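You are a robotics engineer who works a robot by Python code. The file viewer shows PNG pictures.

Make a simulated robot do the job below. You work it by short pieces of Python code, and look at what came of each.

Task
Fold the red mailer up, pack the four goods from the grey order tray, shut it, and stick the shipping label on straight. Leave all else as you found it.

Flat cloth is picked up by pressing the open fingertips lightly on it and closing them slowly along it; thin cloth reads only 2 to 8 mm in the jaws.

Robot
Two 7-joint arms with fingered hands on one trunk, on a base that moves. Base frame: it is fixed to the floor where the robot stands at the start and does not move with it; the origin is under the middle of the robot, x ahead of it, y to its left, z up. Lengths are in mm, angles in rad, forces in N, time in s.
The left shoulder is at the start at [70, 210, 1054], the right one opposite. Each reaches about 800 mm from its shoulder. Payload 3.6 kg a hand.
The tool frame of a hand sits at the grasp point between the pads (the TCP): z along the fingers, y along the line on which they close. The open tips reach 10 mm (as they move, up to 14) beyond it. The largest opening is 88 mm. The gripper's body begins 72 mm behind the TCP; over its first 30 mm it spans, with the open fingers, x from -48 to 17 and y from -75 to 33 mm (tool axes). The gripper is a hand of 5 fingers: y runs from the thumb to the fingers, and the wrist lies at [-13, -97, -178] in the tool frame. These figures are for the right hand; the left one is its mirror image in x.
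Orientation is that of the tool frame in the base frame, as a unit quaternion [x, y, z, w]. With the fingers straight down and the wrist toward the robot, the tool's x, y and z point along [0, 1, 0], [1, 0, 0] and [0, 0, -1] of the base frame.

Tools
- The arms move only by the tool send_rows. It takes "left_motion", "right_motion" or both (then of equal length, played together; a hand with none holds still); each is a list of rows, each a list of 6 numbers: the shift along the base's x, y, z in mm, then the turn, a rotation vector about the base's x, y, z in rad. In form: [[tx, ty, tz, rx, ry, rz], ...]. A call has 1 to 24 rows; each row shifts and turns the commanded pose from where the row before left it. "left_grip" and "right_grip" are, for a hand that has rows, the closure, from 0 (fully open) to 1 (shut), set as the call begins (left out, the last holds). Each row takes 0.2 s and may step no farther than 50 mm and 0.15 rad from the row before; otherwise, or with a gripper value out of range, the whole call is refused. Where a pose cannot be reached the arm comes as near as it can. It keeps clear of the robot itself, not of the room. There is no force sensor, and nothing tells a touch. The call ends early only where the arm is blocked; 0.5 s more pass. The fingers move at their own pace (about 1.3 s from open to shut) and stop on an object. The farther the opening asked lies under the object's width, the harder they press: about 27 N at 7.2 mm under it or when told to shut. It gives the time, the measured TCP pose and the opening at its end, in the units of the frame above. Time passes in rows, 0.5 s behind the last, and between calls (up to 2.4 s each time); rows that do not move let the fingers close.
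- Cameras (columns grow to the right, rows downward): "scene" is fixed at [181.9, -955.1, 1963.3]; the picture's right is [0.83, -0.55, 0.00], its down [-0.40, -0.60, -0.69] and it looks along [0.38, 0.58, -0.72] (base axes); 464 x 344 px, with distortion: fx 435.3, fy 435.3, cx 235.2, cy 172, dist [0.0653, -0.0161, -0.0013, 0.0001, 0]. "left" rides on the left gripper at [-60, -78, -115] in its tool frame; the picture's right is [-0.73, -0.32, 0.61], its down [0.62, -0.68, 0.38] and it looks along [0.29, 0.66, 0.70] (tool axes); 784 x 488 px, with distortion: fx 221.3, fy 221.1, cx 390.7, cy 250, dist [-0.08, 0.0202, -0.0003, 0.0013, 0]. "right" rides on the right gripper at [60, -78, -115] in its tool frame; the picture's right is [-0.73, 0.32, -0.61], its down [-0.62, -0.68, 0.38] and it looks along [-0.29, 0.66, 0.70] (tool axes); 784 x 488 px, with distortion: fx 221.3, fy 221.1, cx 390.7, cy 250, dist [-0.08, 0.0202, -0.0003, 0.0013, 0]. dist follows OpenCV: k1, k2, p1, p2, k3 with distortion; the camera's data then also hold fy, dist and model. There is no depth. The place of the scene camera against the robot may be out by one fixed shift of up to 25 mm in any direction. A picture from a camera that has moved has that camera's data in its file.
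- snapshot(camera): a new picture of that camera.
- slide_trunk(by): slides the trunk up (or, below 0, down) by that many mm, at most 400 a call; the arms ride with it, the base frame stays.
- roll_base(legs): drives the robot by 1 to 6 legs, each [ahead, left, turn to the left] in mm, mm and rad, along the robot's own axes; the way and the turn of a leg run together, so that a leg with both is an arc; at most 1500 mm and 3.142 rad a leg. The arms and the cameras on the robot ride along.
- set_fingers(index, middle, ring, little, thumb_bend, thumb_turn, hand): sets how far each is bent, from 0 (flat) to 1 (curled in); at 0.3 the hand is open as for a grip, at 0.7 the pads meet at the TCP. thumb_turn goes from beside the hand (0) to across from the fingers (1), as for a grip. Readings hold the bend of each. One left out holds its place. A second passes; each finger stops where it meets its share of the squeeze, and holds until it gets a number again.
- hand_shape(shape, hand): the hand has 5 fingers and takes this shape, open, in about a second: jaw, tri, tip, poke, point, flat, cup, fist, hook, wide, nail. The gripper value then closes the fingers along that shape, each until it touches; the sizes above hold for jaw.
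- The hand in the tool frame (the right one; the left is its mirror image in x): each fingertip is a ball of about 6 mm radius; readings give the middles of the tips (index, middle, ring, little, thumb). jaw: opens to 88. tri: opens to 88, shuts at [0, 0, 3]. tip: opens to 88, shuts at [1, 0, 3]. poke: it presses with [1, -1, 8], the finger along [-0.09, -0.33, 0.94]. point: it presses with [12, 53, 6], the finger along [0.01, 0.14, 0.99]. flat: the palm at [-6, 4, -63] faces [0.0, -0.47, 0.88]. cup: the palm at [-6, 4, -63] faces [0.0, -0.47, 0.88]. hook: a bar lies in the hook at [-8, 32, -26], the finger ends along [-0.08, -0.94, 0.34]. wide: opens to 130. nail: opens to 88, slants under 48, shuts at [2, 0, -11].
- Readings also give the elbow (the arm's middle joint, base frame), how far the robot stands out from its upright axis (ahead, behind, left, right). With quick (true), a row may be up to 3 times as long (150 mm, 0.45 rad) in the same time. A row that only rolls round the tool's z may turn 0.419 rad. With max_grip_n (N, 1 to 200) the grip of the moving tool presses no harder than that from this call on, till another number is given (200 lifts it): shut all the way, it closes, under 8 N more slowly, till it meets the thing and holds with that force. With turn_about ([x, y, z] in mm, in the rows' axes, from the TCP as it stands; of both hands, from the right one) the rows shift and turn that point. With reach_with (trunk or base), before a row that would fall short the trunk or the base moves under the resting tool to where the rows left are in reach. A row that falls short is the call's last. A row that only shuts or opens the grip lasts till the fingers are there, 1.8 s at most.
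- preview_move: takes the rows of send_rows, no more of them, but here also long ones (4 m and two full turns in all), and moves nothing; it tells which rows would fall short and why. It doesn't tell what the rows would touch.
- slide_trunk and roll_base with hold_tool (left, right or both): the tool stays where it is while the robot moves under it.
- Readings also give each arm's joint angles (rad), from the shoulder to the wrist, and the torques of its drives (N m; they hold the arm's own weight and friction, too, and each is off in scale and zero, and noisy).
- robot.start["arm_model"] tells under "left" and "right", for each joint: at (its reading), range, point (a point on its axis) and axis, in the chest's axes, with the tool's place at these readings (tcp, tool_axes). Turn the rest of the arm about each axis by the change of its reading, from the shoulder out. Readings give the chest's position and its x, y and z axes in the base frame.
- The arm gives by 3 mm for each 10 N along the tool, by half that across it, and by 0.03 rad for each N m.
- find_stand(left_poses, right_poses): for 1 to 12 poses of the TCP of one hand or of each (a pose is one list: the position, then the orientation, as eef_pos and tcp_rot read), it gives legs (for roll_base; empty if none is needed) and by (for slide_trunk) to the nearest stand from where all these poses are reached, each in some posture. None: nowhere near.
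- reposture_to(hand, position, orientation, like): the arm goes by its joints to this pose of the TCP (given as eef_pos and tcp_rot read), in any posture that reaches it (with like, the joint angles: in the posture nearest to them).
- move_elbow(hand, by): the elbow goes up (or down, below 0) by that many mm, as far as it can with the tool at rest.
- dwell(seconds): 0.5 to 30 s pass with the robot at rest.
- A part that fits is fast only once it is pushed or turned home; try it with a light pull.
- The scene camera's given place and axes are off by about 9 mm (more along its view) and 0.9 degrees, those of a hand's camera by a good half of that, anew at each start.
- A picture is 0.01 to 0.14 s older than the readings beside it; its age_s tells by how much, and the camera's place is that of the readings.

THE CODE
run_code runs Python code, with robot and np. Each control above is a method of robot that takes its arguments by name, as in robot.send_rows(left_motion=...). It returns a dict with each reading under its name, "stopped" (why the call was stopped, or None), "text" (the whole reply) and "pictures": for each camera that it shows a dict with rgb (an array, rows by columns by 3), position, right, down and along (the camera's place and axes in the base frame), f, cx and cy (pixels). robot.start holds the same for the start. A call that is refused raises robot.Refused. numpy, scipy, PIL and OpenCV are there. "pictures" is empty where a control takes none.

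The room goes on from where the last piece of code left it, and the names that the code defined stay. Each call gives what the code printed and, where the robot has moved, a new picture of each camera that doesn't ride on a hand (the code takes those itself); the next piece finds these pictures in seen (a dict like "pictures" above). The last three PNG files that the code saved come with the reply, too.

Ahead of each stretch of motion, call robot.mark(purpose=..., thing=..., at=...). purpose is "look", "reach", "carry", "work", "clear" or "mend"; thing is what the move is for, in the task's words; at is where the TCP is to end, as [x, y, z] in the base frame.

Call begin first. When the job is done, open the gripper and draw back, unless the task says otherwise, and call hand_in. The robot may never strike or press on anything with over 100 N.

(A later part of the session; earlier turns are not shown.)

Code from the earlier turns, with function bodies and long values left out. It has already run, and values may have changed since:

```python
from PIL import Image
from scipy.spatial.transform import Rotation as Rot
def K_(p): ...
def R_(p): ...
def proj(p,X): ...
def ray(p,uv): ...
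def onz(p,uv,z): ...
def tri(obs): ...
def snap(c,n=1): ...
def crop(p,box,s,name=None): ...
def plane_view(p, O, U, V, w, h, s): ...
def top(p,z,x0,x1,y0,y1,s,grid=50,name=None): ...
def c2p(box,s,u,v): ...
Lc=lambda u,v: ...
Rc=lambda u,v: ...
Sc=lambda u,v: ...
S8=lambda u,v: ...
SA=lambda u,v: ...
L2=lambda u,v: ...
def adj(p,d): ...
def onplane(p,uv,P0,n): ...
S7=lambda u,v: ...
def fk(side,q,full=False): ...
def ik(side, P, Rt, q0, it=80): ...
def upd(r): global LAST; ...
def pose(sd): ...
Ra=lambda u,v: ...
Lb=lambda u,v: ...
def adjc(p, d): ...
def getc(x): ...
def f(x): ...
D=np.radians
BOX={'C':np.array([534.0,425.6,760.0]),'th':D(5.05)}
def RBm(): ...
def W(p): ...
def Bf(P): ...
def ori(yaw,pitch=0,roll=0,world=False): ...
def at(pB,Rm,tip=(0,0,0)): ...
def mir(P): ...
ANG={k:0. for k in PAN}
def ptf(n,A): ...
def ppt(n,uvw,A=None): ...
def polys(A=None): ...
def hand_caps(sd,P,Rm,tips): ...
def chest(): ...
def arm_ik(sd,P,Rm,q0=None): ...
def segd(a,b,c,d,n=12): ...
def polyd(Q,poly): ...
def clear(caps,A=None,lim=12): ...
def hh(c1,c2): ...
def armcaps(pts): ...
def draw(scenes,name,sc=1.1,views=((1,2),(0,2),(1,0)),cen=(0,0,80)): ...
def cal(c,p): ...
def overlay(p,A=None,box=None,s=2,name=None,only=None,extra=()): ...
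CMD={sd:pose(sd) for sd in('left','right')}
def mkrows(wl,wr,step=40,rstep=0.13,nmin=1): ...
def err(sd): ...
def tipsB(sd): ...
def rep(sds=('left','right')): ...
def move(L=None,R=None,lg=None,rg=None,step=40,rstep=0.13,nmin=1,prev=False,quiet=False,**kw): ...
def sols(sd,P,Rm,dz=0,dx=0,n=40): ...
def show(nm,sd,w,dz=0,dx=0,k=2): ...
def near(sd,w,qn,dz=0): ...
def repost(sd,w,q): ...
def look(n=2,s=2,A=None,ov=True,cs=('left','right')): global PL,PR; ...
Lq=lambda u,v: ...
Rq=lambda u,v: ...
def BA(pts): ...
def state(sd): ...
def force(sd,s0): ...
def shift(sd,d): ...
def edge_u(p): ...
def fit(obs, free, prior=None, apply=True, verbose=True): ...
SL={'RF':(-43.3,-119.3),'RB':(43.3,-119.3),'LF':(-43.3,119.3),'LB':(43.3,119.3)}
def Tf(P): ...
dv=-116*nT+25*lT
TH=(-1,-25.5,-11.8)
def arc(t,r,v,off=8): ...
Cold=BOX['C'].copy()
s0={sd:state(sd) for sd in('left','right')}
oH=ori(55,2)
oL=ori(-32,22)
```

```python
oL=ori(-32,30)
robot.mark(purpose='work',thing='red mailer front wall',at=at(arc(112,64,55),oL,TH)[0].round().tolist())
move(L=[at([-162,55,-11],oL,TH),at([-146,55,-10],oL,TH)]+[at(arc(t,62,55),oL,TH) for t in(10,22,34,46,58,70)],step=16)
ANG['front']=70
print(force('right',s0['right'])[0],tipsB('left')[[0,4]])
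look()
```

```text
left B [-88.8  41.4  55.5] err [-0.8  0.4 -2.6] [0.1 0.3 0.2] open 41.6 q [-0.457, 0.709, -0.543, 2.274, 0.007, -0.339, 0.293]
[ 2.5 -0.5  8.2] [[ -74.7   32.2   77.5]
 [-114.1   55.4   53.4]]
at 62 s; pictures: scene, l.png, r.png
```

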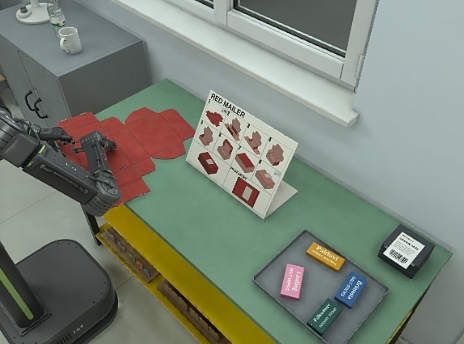

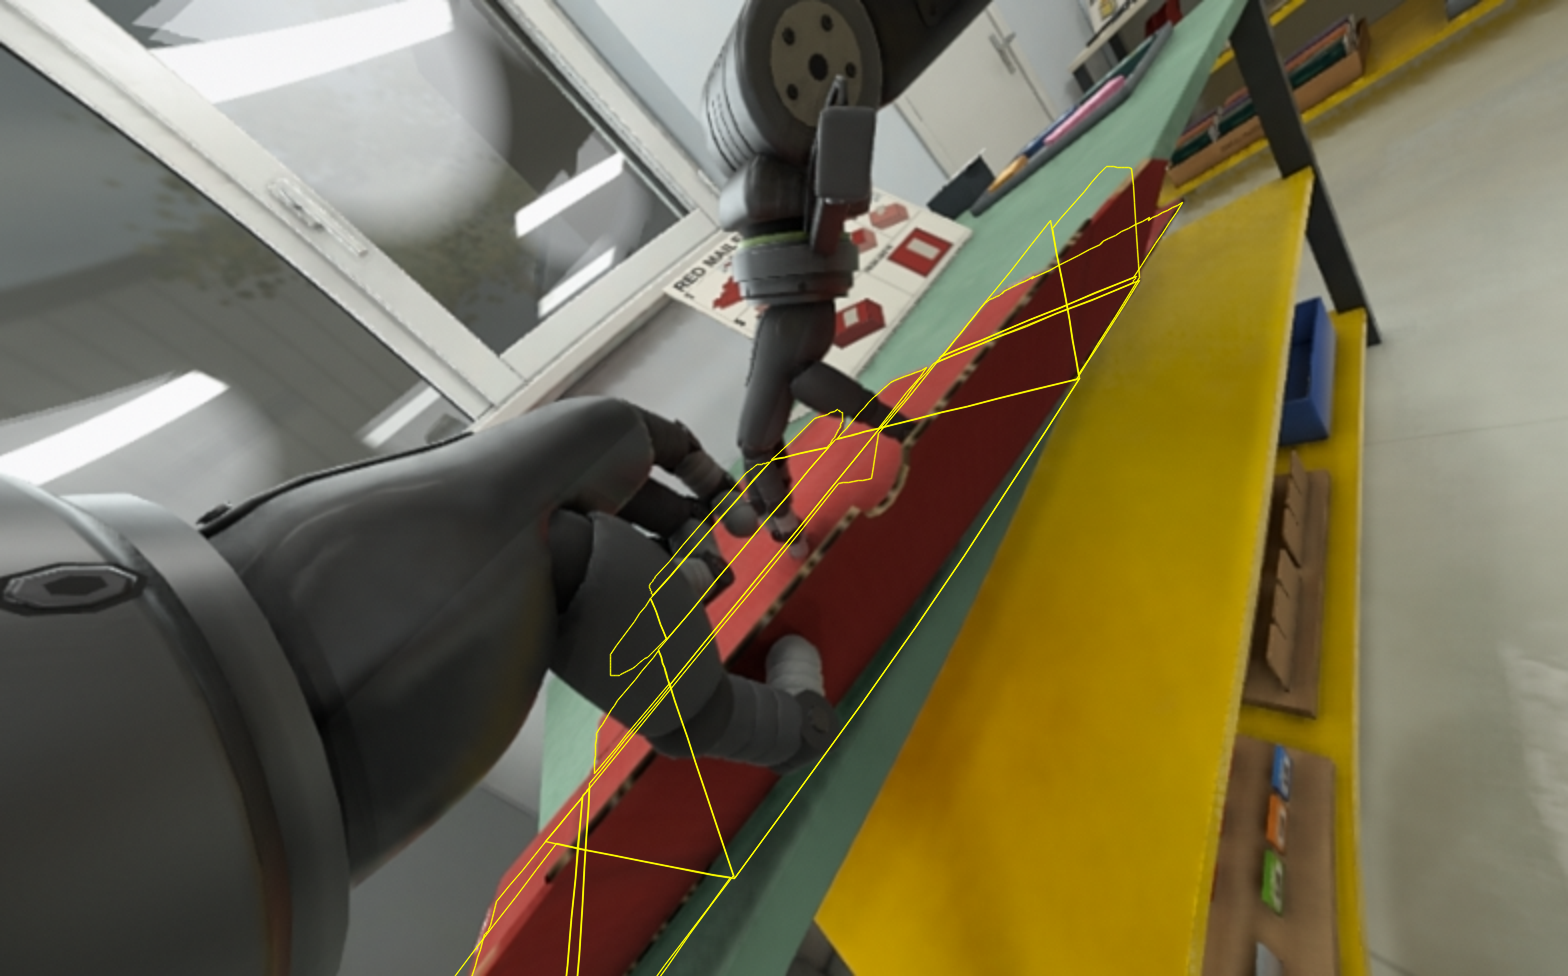

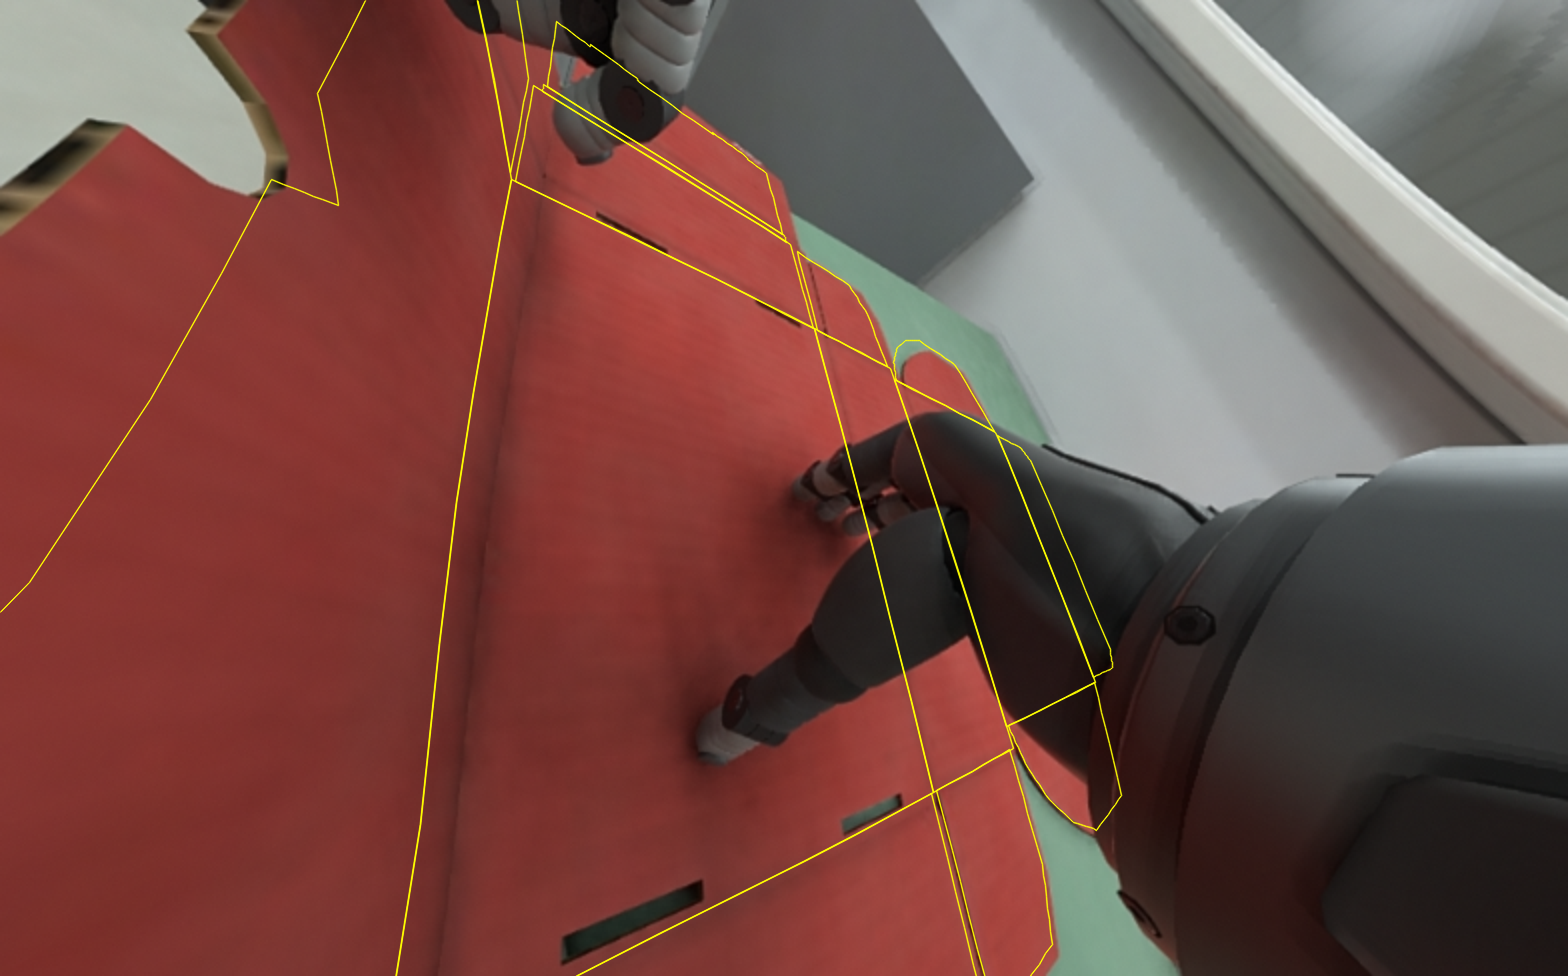

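```python
fit([(PR,L2(632,922),'base',SL['RF']),(PR,L2(872,814),'base',SL['RB']),(PR,L2(631,233),'base',SL['LF']),(PR,L2(779,313),'base',SL['LB']),(PR,L2(128,126),'front',(-159.4,-11.3)),(PR,L2(219,40),'front',(-159.4,11.3)),(PL,L2(853,511),'front',(-159.4,11.3)),(PL,L2(1086,220),'front',(-159,-123)),(PL,L2(546,878),'front',(-159,123)),(PR,L2(782,181),'inL',(76,286.5))],['x','y','th','front'])
Pr,Rr=CMD['right']; thumb=Pr+Rr@np.array([0,-50,6]); Rn=Rot.from_rotvec(Rr[:,0]*D(-2.0)).as_matrix()@Rr
print('finger dz',(Rn@np.array([0,100,0])-Rr@np.array([0,100,0]))[2])
if (Rn@np.array([0,100,0])-Rr@np.array([0,100,0]))[2]>0: Rn=Rot.from_rotvec(Rr[:,0]*D(2.0)).as_matrix()@Rr
wH=(thumb-Rn@np.array([0,-50,6]),Rn)
ts=(68,80,92,104,115)
move(L=[at(arc(t,63,50,10),oL,TH) for t in ts],R=[wH]*len(ts),step=16)
ANG['front']=112
print(force('right',s0['right'])[0],tipsB('left')[[0,4]],tipsB('right')[:,2])
look()
```

```text
{'x': 410.5, 'y': 424.8, 'th': 0.9, 'front': 61.2} res [12.5  6.   5.3  3.9  0.7  0.4  0.3  0.6  2.2  2.5]
finger dz 3.4856977041624324
left B [-41.4  35.1  64.7] err [-0.2 -1.8  0.8] [0.1 0.3 0.2] open 41.7 q [-0.239, 0.695, -0.616, 2.215, 0.115, -0.428, 0.293]
right B [ 15.1 -41.3   8.7] err [-0.   0.7  5.4] [ 0.5 -0.7 -0. ] open 82.4 q [0.513, 0.602, -1.208, 1.925, 0.408, -0.942, 0.454]
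[2.9 1.3 7.3] [[-27.   26.5  86.7]
 [-69.7  45.2  61.9]] [ 6.7  7.2 10.  25.4  5.9]
at 64 s; pictures: scene, l.png, r.png
```

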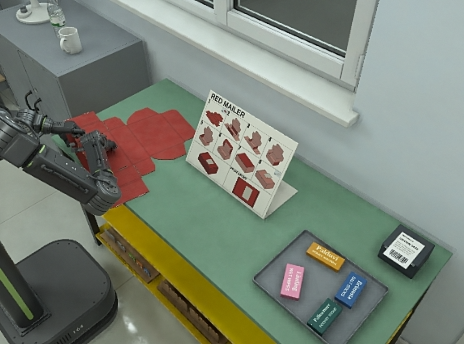

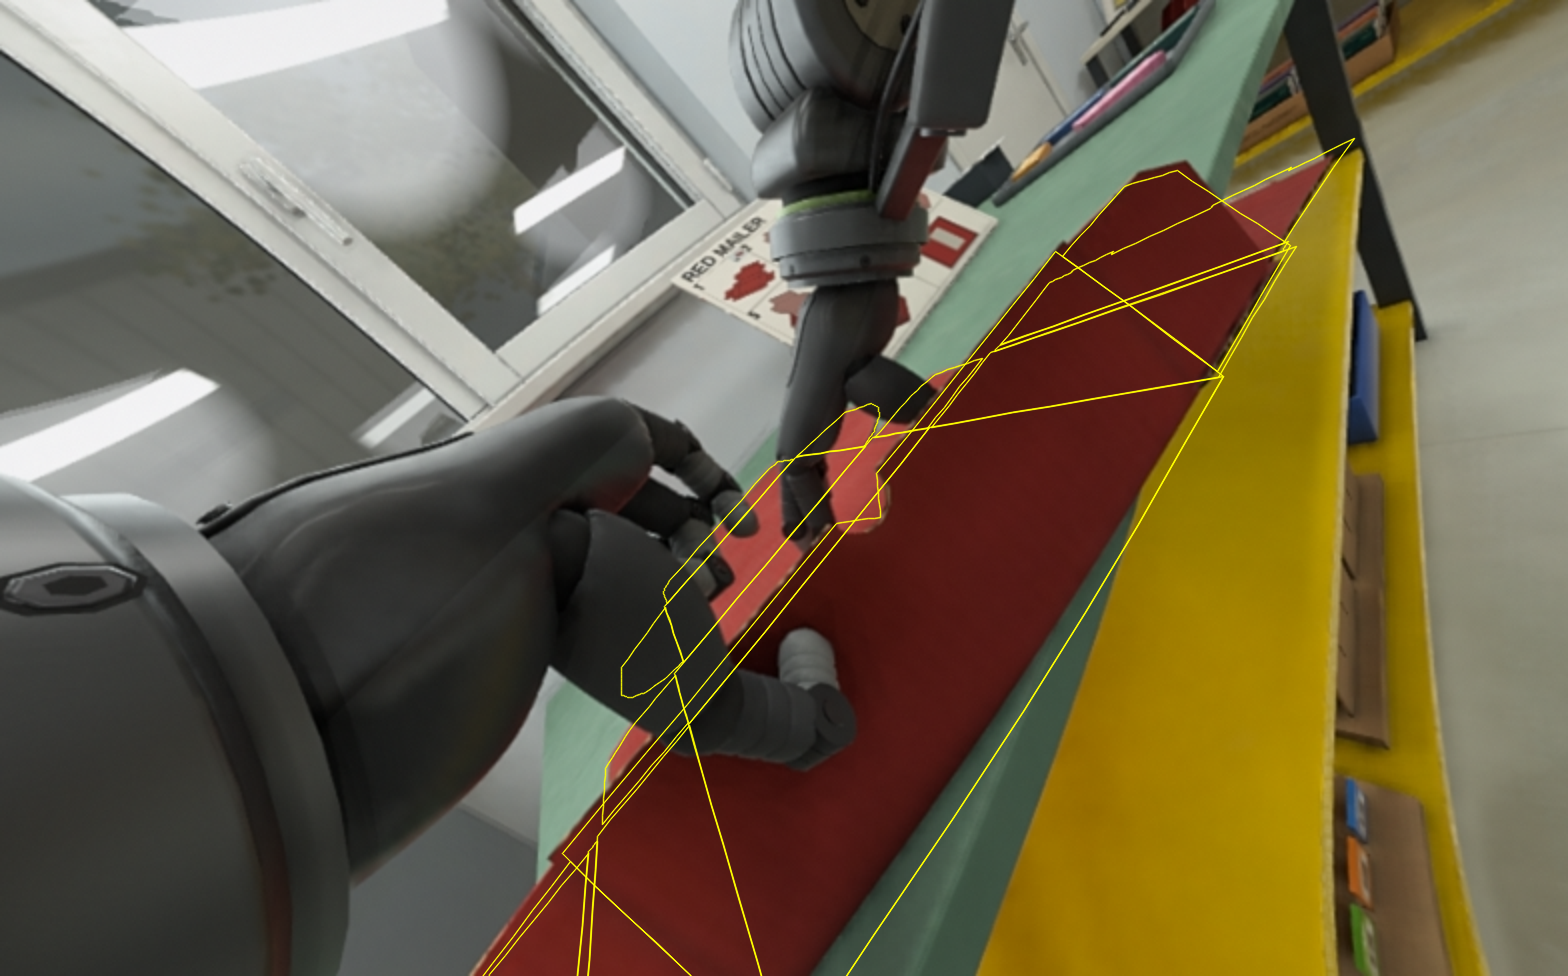

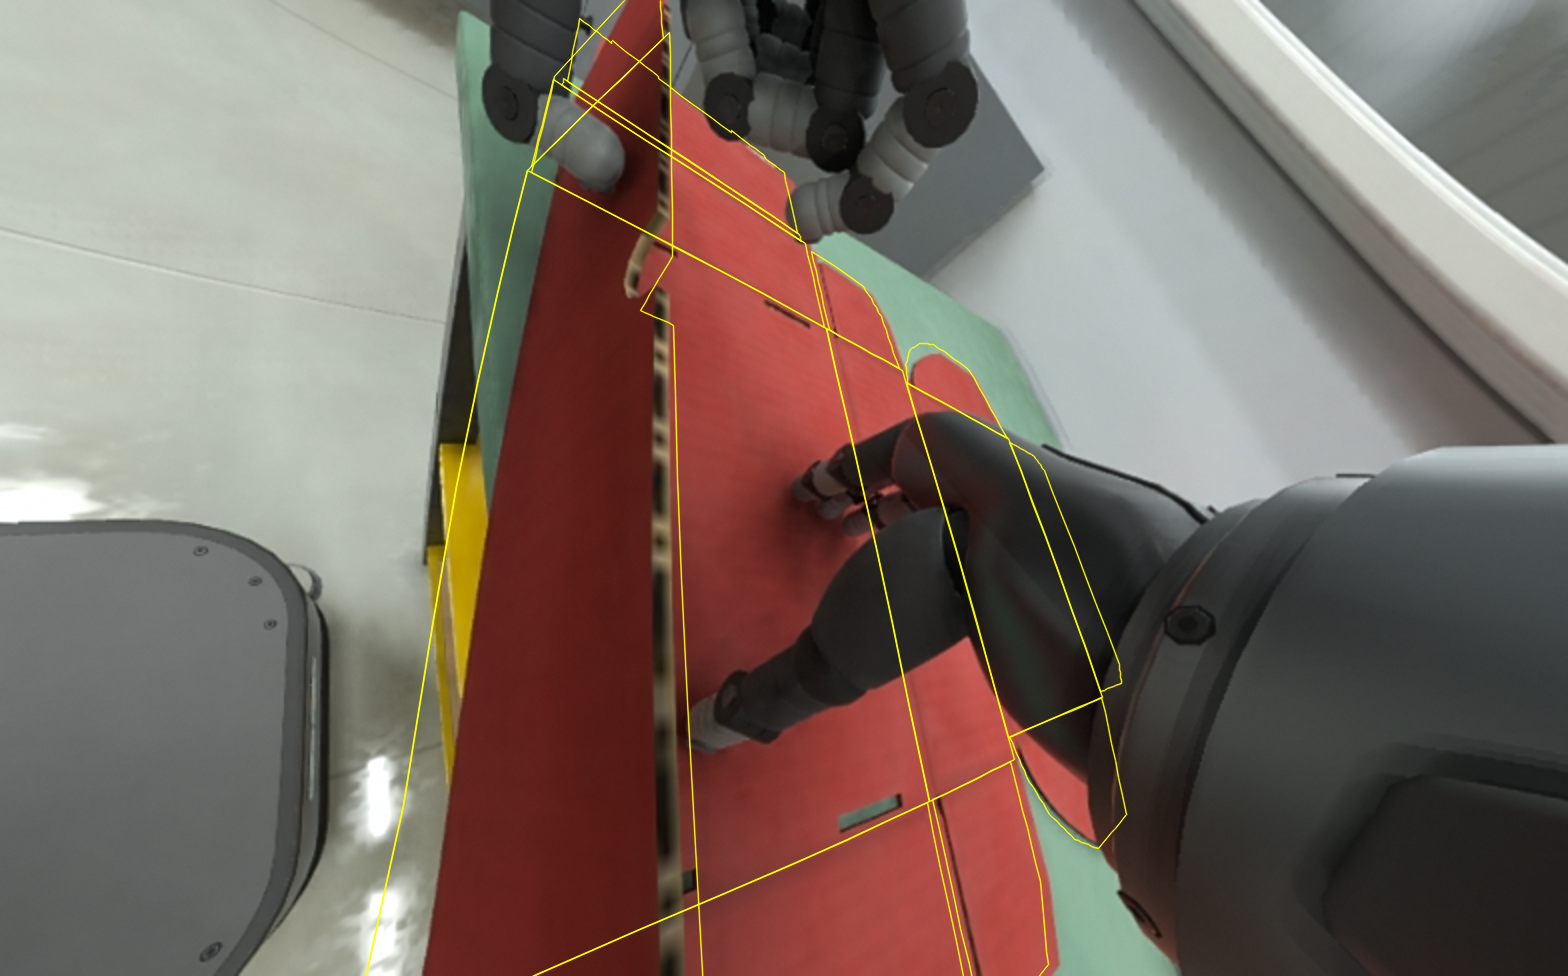

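```python
fit([(PR,L2(870,814),'base',SL['RB']),(PR,L2(787,313),'base',SL['LB']),(PR,L2(668,290),'front',(-159.4,-11.3)),(PR,L2(668,212),'front',(-159.4,11.3)),(PL,L2(836,524),'front',(-159.4,11.3,-3)),(PL,L2(1061,243),'front',(-159,-123,-3)),(PL,L2(549,858),'front',(-159,123,-3)),(PR,L2(794,181),'inL',(76,286.5)),(PL,L2(1331,157),'inR',(-76,-286.5)),(PR,L2(1057,965),'eBR',(142,-200)),(PL,L2(1187,161),'eFR',(-141,-200,-3))],['x','y','th','front'])
overlay(PL,name='l.png'); overlay(PR,name='r.png');
```

```text
{'x': 418.6, 'y': 426.1, 'th': 0.2, 'front': 103.2} res [3.1 0.9 5.9 6.5 4.4 2.8 2.9 0.4 2.8 3.8 2.6]
at 64 s; pictures: l.png, r.png
```

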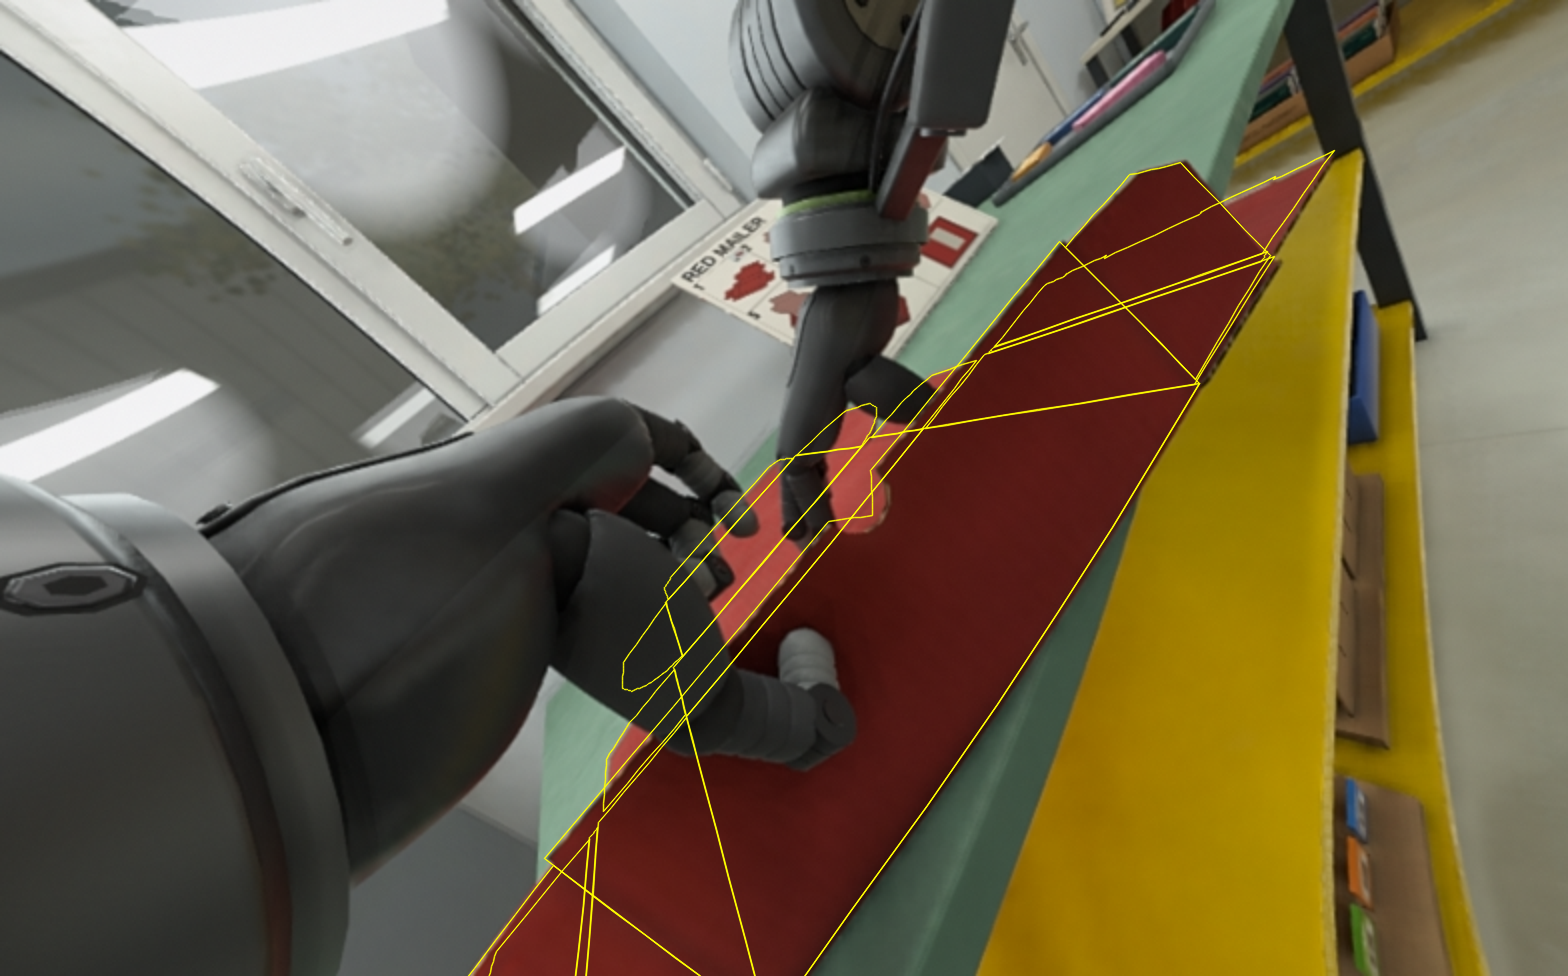

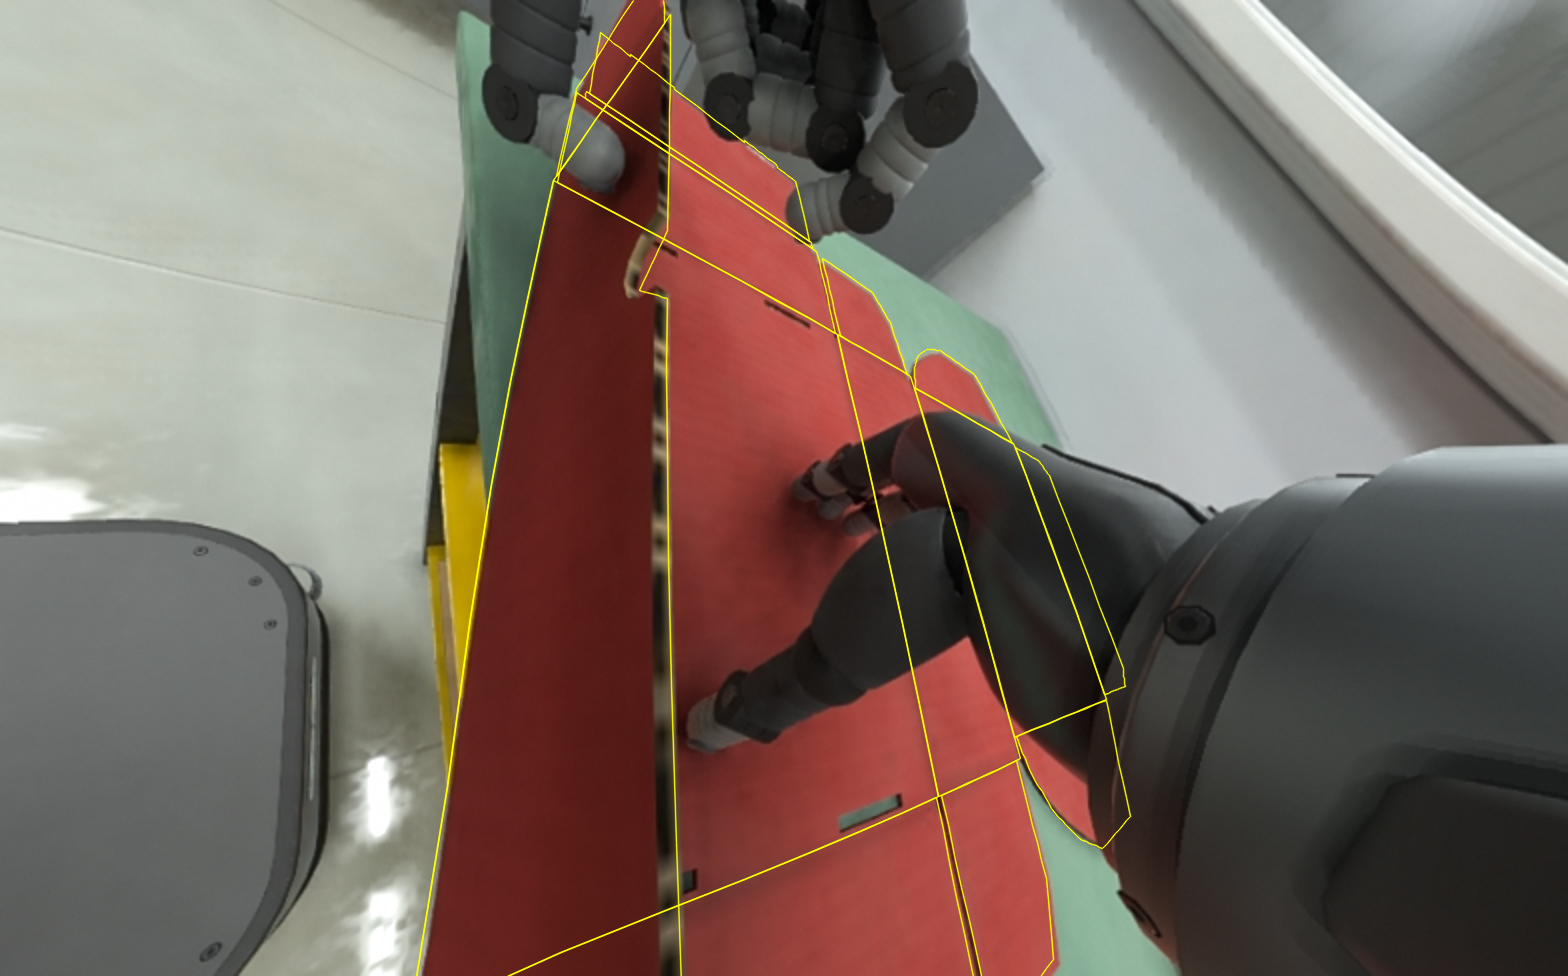

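```python
print(tipsB('left')[4],arc(103,62,45,9))
sL=state('left')
move(L=[at(arc(t,62,46,9),oL,TH) for t in (112,124)],step=10,quiet=True)
print('L',force('left',sL)[0],'R',force('right',s0['right'])[0],tipsB('left')[4])
ANG['front']=120; look(cs=()); a=overlay(PR,s=1); b=overlay(PL,s=1); P120=(PL,PR)
move(L=[at(arc(t,64,46,10),oL,TH) for t in (105,85,66)],step=14,quiet=True)
print('L',force('left',sL)[0],'R',force('right',s0['right'])[0],tipsB('left')[4])
ANG['front']=90; look()
Image.fromarray(np.hstack([a,b])).save('a.png')
```

```text
[-78.4  43.1  61.9] [np.float64(-78.32236521374749), 45, np.float64(62.43550350577937)]
L [-0.8 -1.9 -0.7] R [3.5 3.3 6.5] [-58.9  43.6  58.4]
L [ 9.3 -2.7 -4.3] R [3.6 3.4 7.6] [-119.7   45.    55.6]
at 67 s; pictures: scene, l.png, r.png, a.png
```

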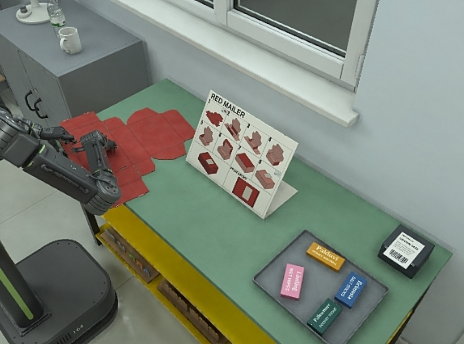

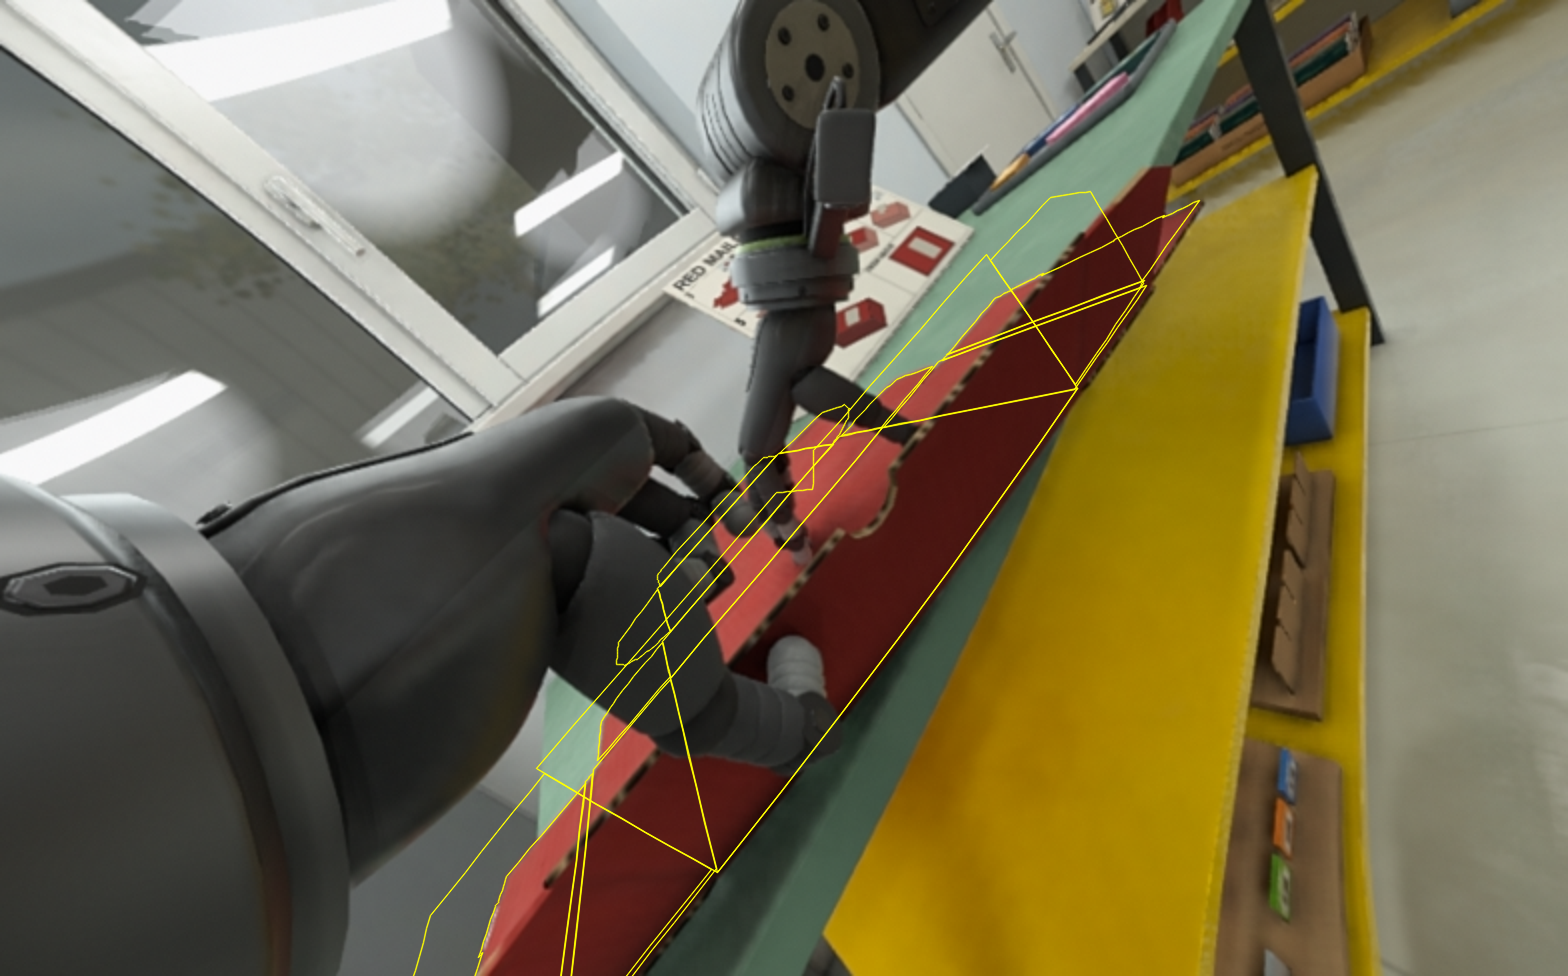

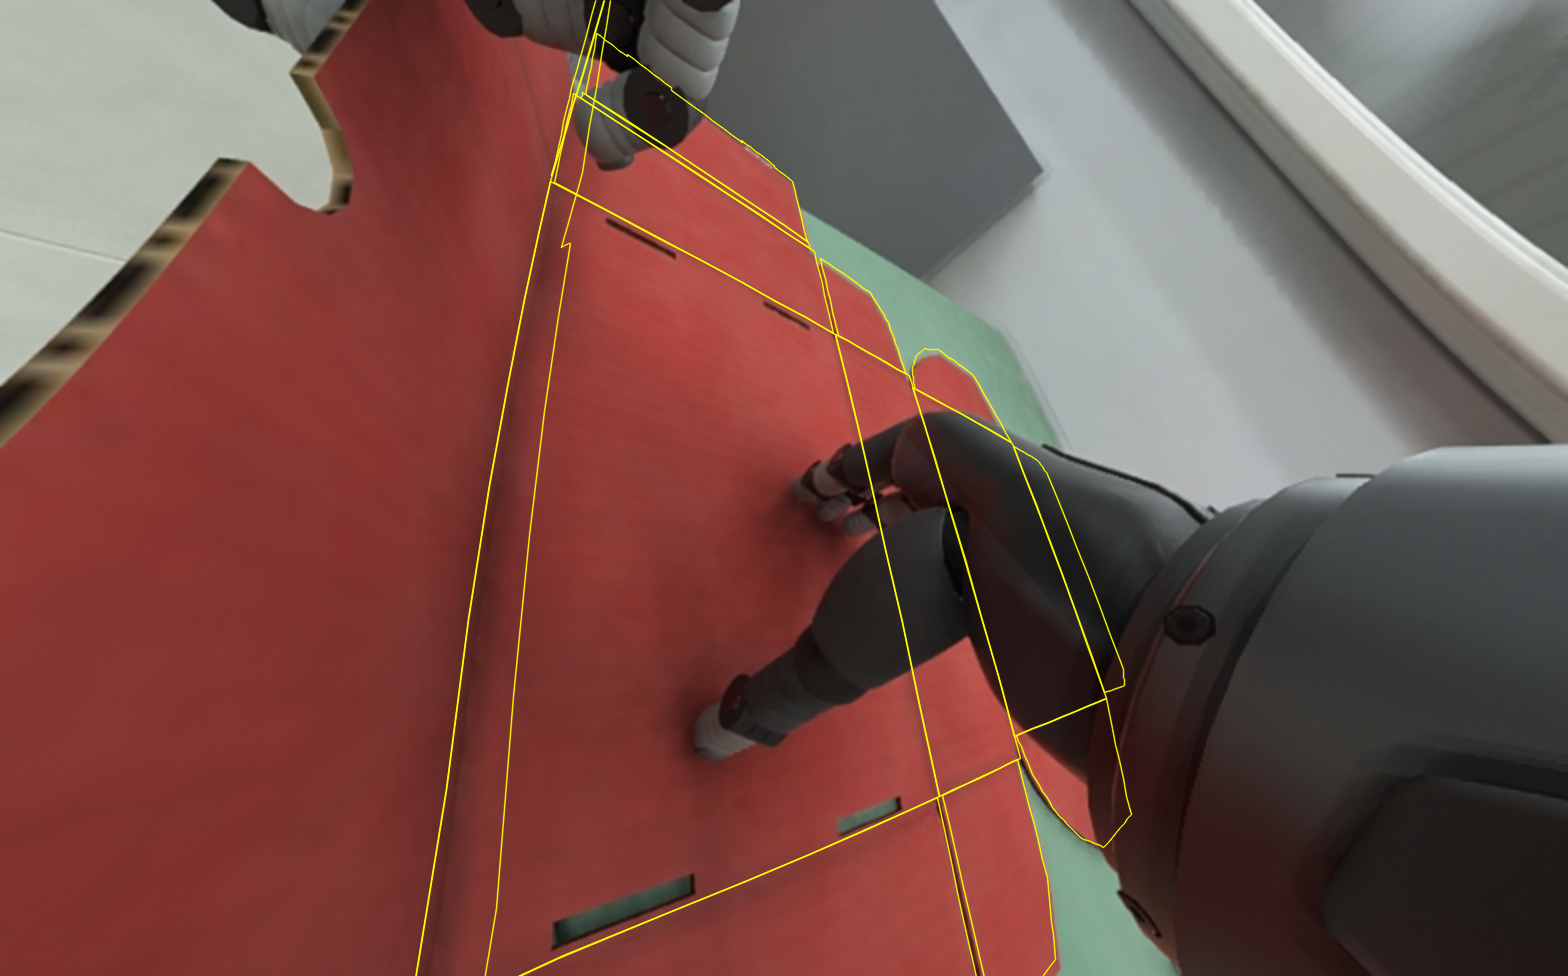

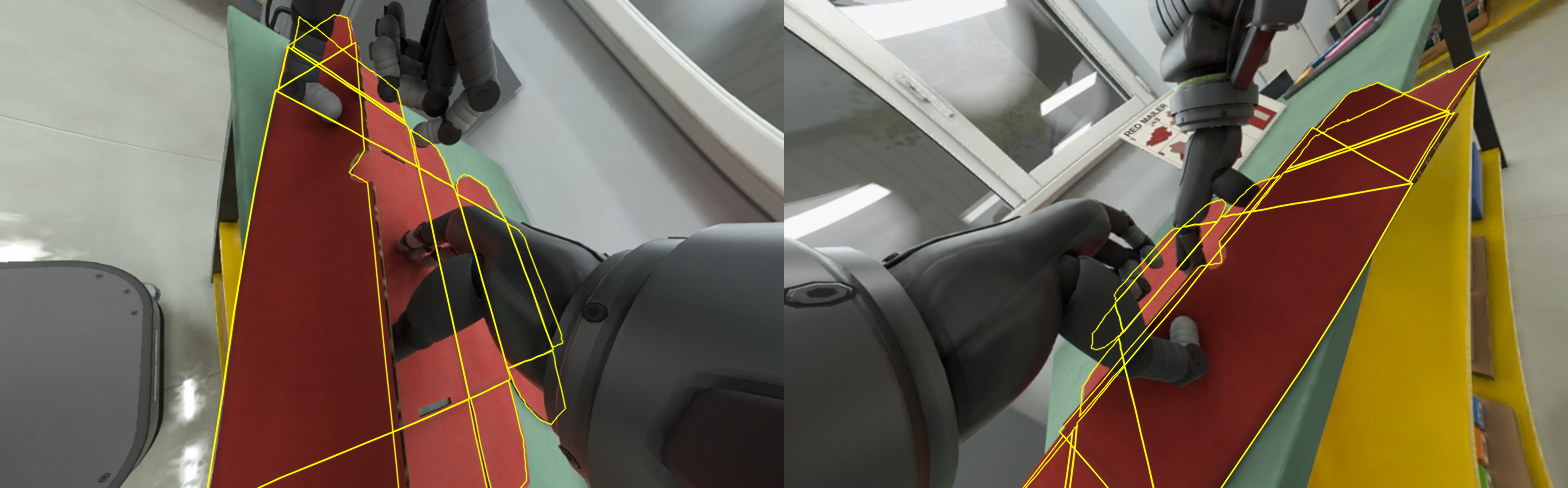

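```python
fit([(PR,L2(249,163),'front',(-159.4,-11.3)),(PR,L2(316,77),'front',(-159.4,11.3)),(PL,L2(836,529),'front',(-159.4,11.3)),(PL,L2(1080,232),'front',(-159,-123))],['front'])
move(L=[at(arc(t,66,46,10),oL,TH) for t in (54,42)],step=14,quiet=True)
print('L',force('left',sL)[0],tipsB('left')[4])
ANG['front']=50; look()
```

```text
{'front': 62.2} res [1.7 2.6 4.4 3.4]
L [10.7 -1.6 -3.7] [-140.3   44.    38.1]
at 68 s; pictures: scene, l.png, r.png
```

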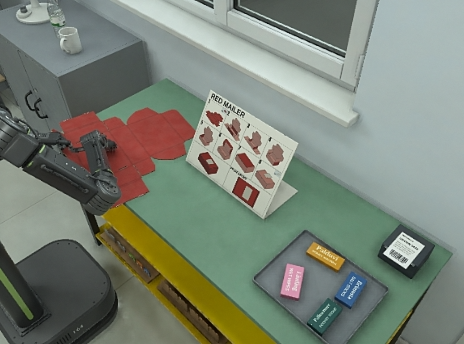

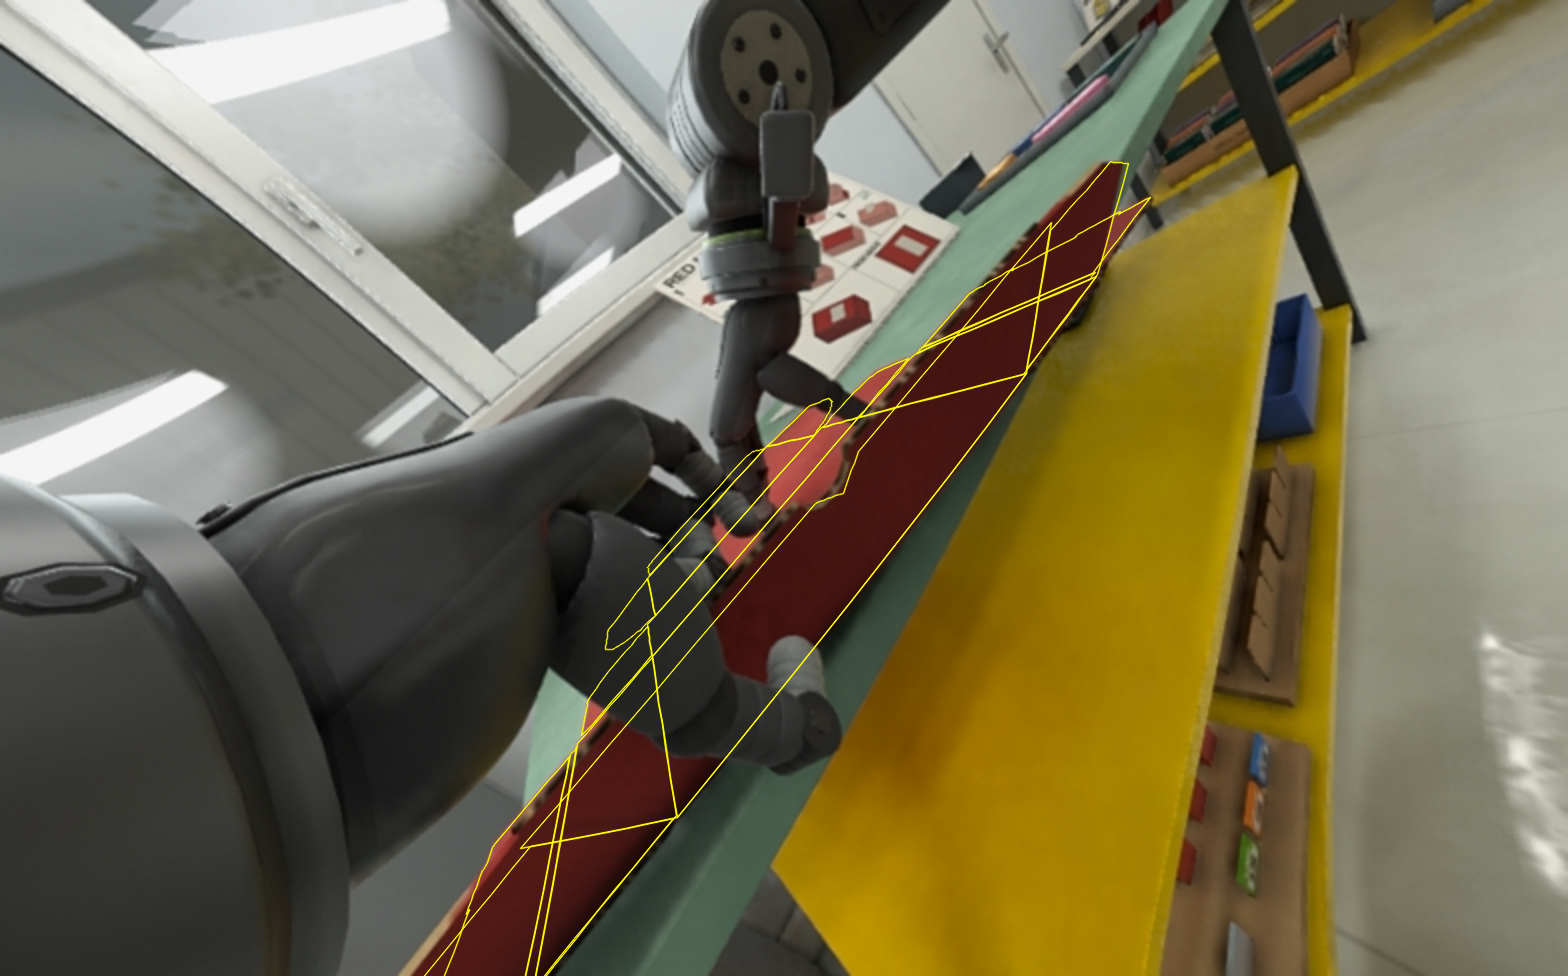

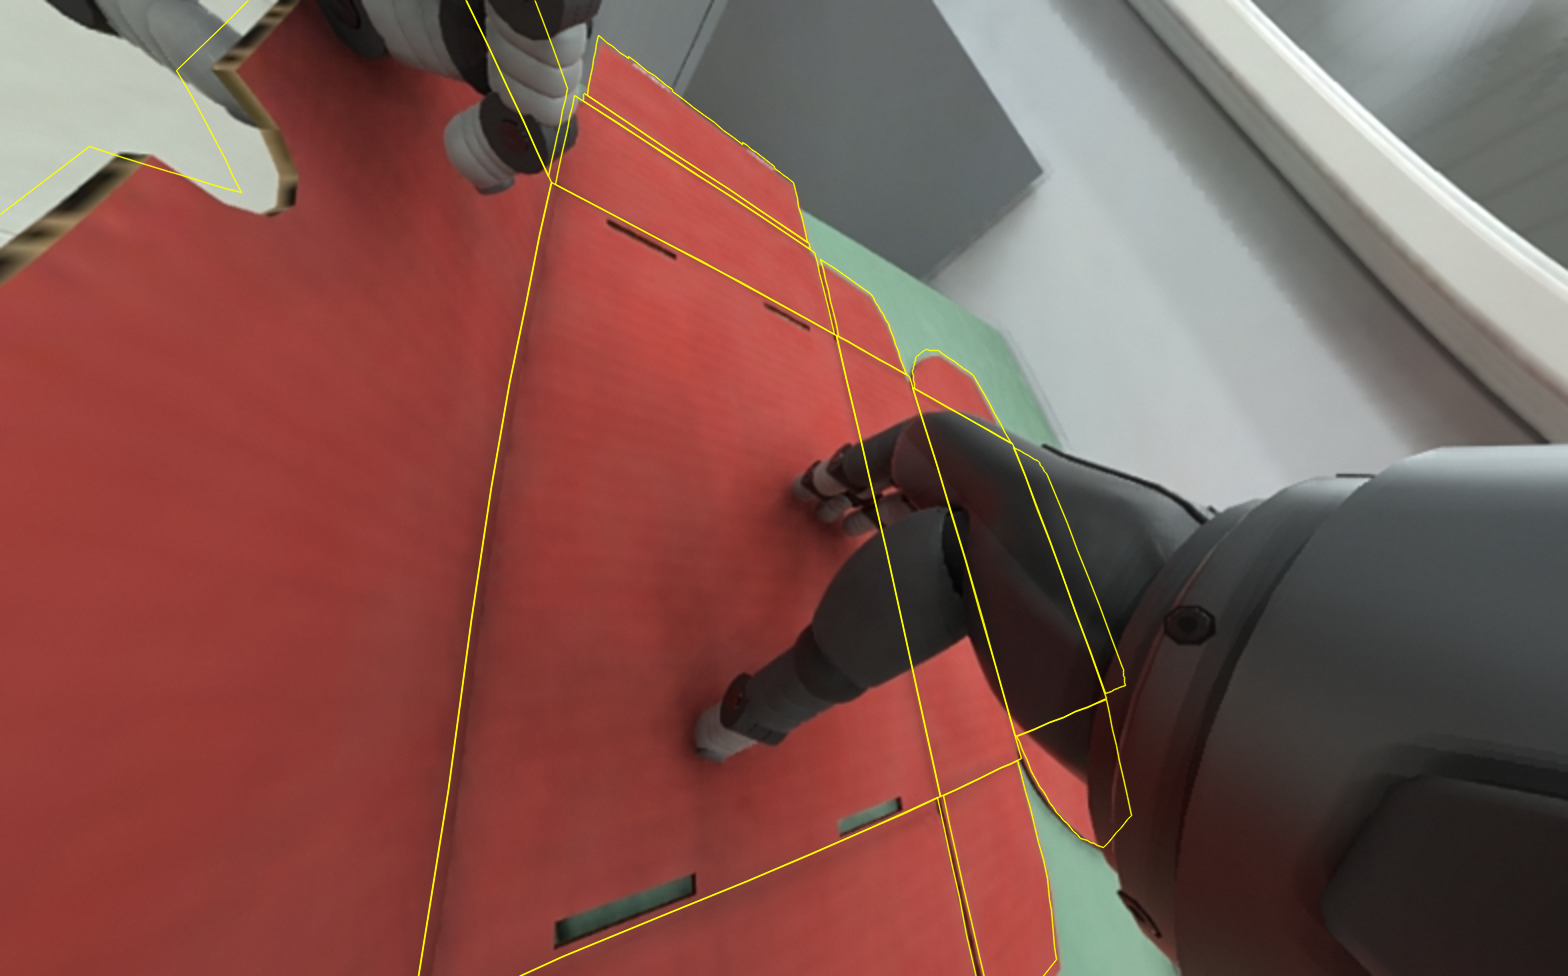

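```python
fit([(PR,L2(154,156),'front',(-159.4,-11.3)),(PR,L2(238,70),'front',(-159.4,11.3)),(PL,L2(790,503),'front',(-159.4,11.3)),(PL,L2(1031,223),'front',(-159,-123))],['front'])
oH=ori(57,0)
robot.mark(purpose='work',thing='red mailer front wall',at=at(arc(155,60,42),oL,TH)[0].round().tolist())
move(R=[shift('right',[4,0,16]),at([43,-28,17],oH),at([43,-28,2.5],oH)],L=[at(arc(t,62,44,10),oL,TH) for t in (46,50,54)],step=14)
print(force('right',s0['right'])[0],tipsB('right'))
move(L=[at(arc(t,60,42,9),oL,TH) for t in (70,85,100,115,130,143,156)],step=17)
print(force('right',s0['right'])[0],tipsB('left')[4])
ANG['front']=152; look()
```

```text
{'front': 55.2} res [1.6 2.4 4.5 0.6]
left B [-103.3   30.3   45.7] err [-0.2 -0.9 -1.1] [0.1 0.1 0.1] open 41.2 q [-0.464, 0.689, -0.55, 2.244, -0.003, -0.318, 0.279]
right B [ 43.9 -29.2   7.1] err [ 0.9 -1.2  4.6] [ 0.8 -0.6  0. ] open 82.0 q [0.593, 0.546, -1.211, 1.796, 0.492, -0.908, 0.412]
[-0.3  0.6 10.1] [[ 66.   14.6   5.2]
 [ 78.9   7.8   5.9]
 [ 90.1   0.3   8.4]
 [ 99.4  -9.   23.8]
 [ 15.8 -70.5   5.1]]
left B [-10.   28.2  38.2] err [-2.6 -1.1  3. ] [0.2 0.3 0.2] open 40.3 q [-0.087, 0.62, -0.689, 2.037, 0.166, -0.396, 0.262]
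[3.1 1.4 7. ] [-33.7  41.5  36.6]
at 75 s; pictures: scene, l.png, r.png
```

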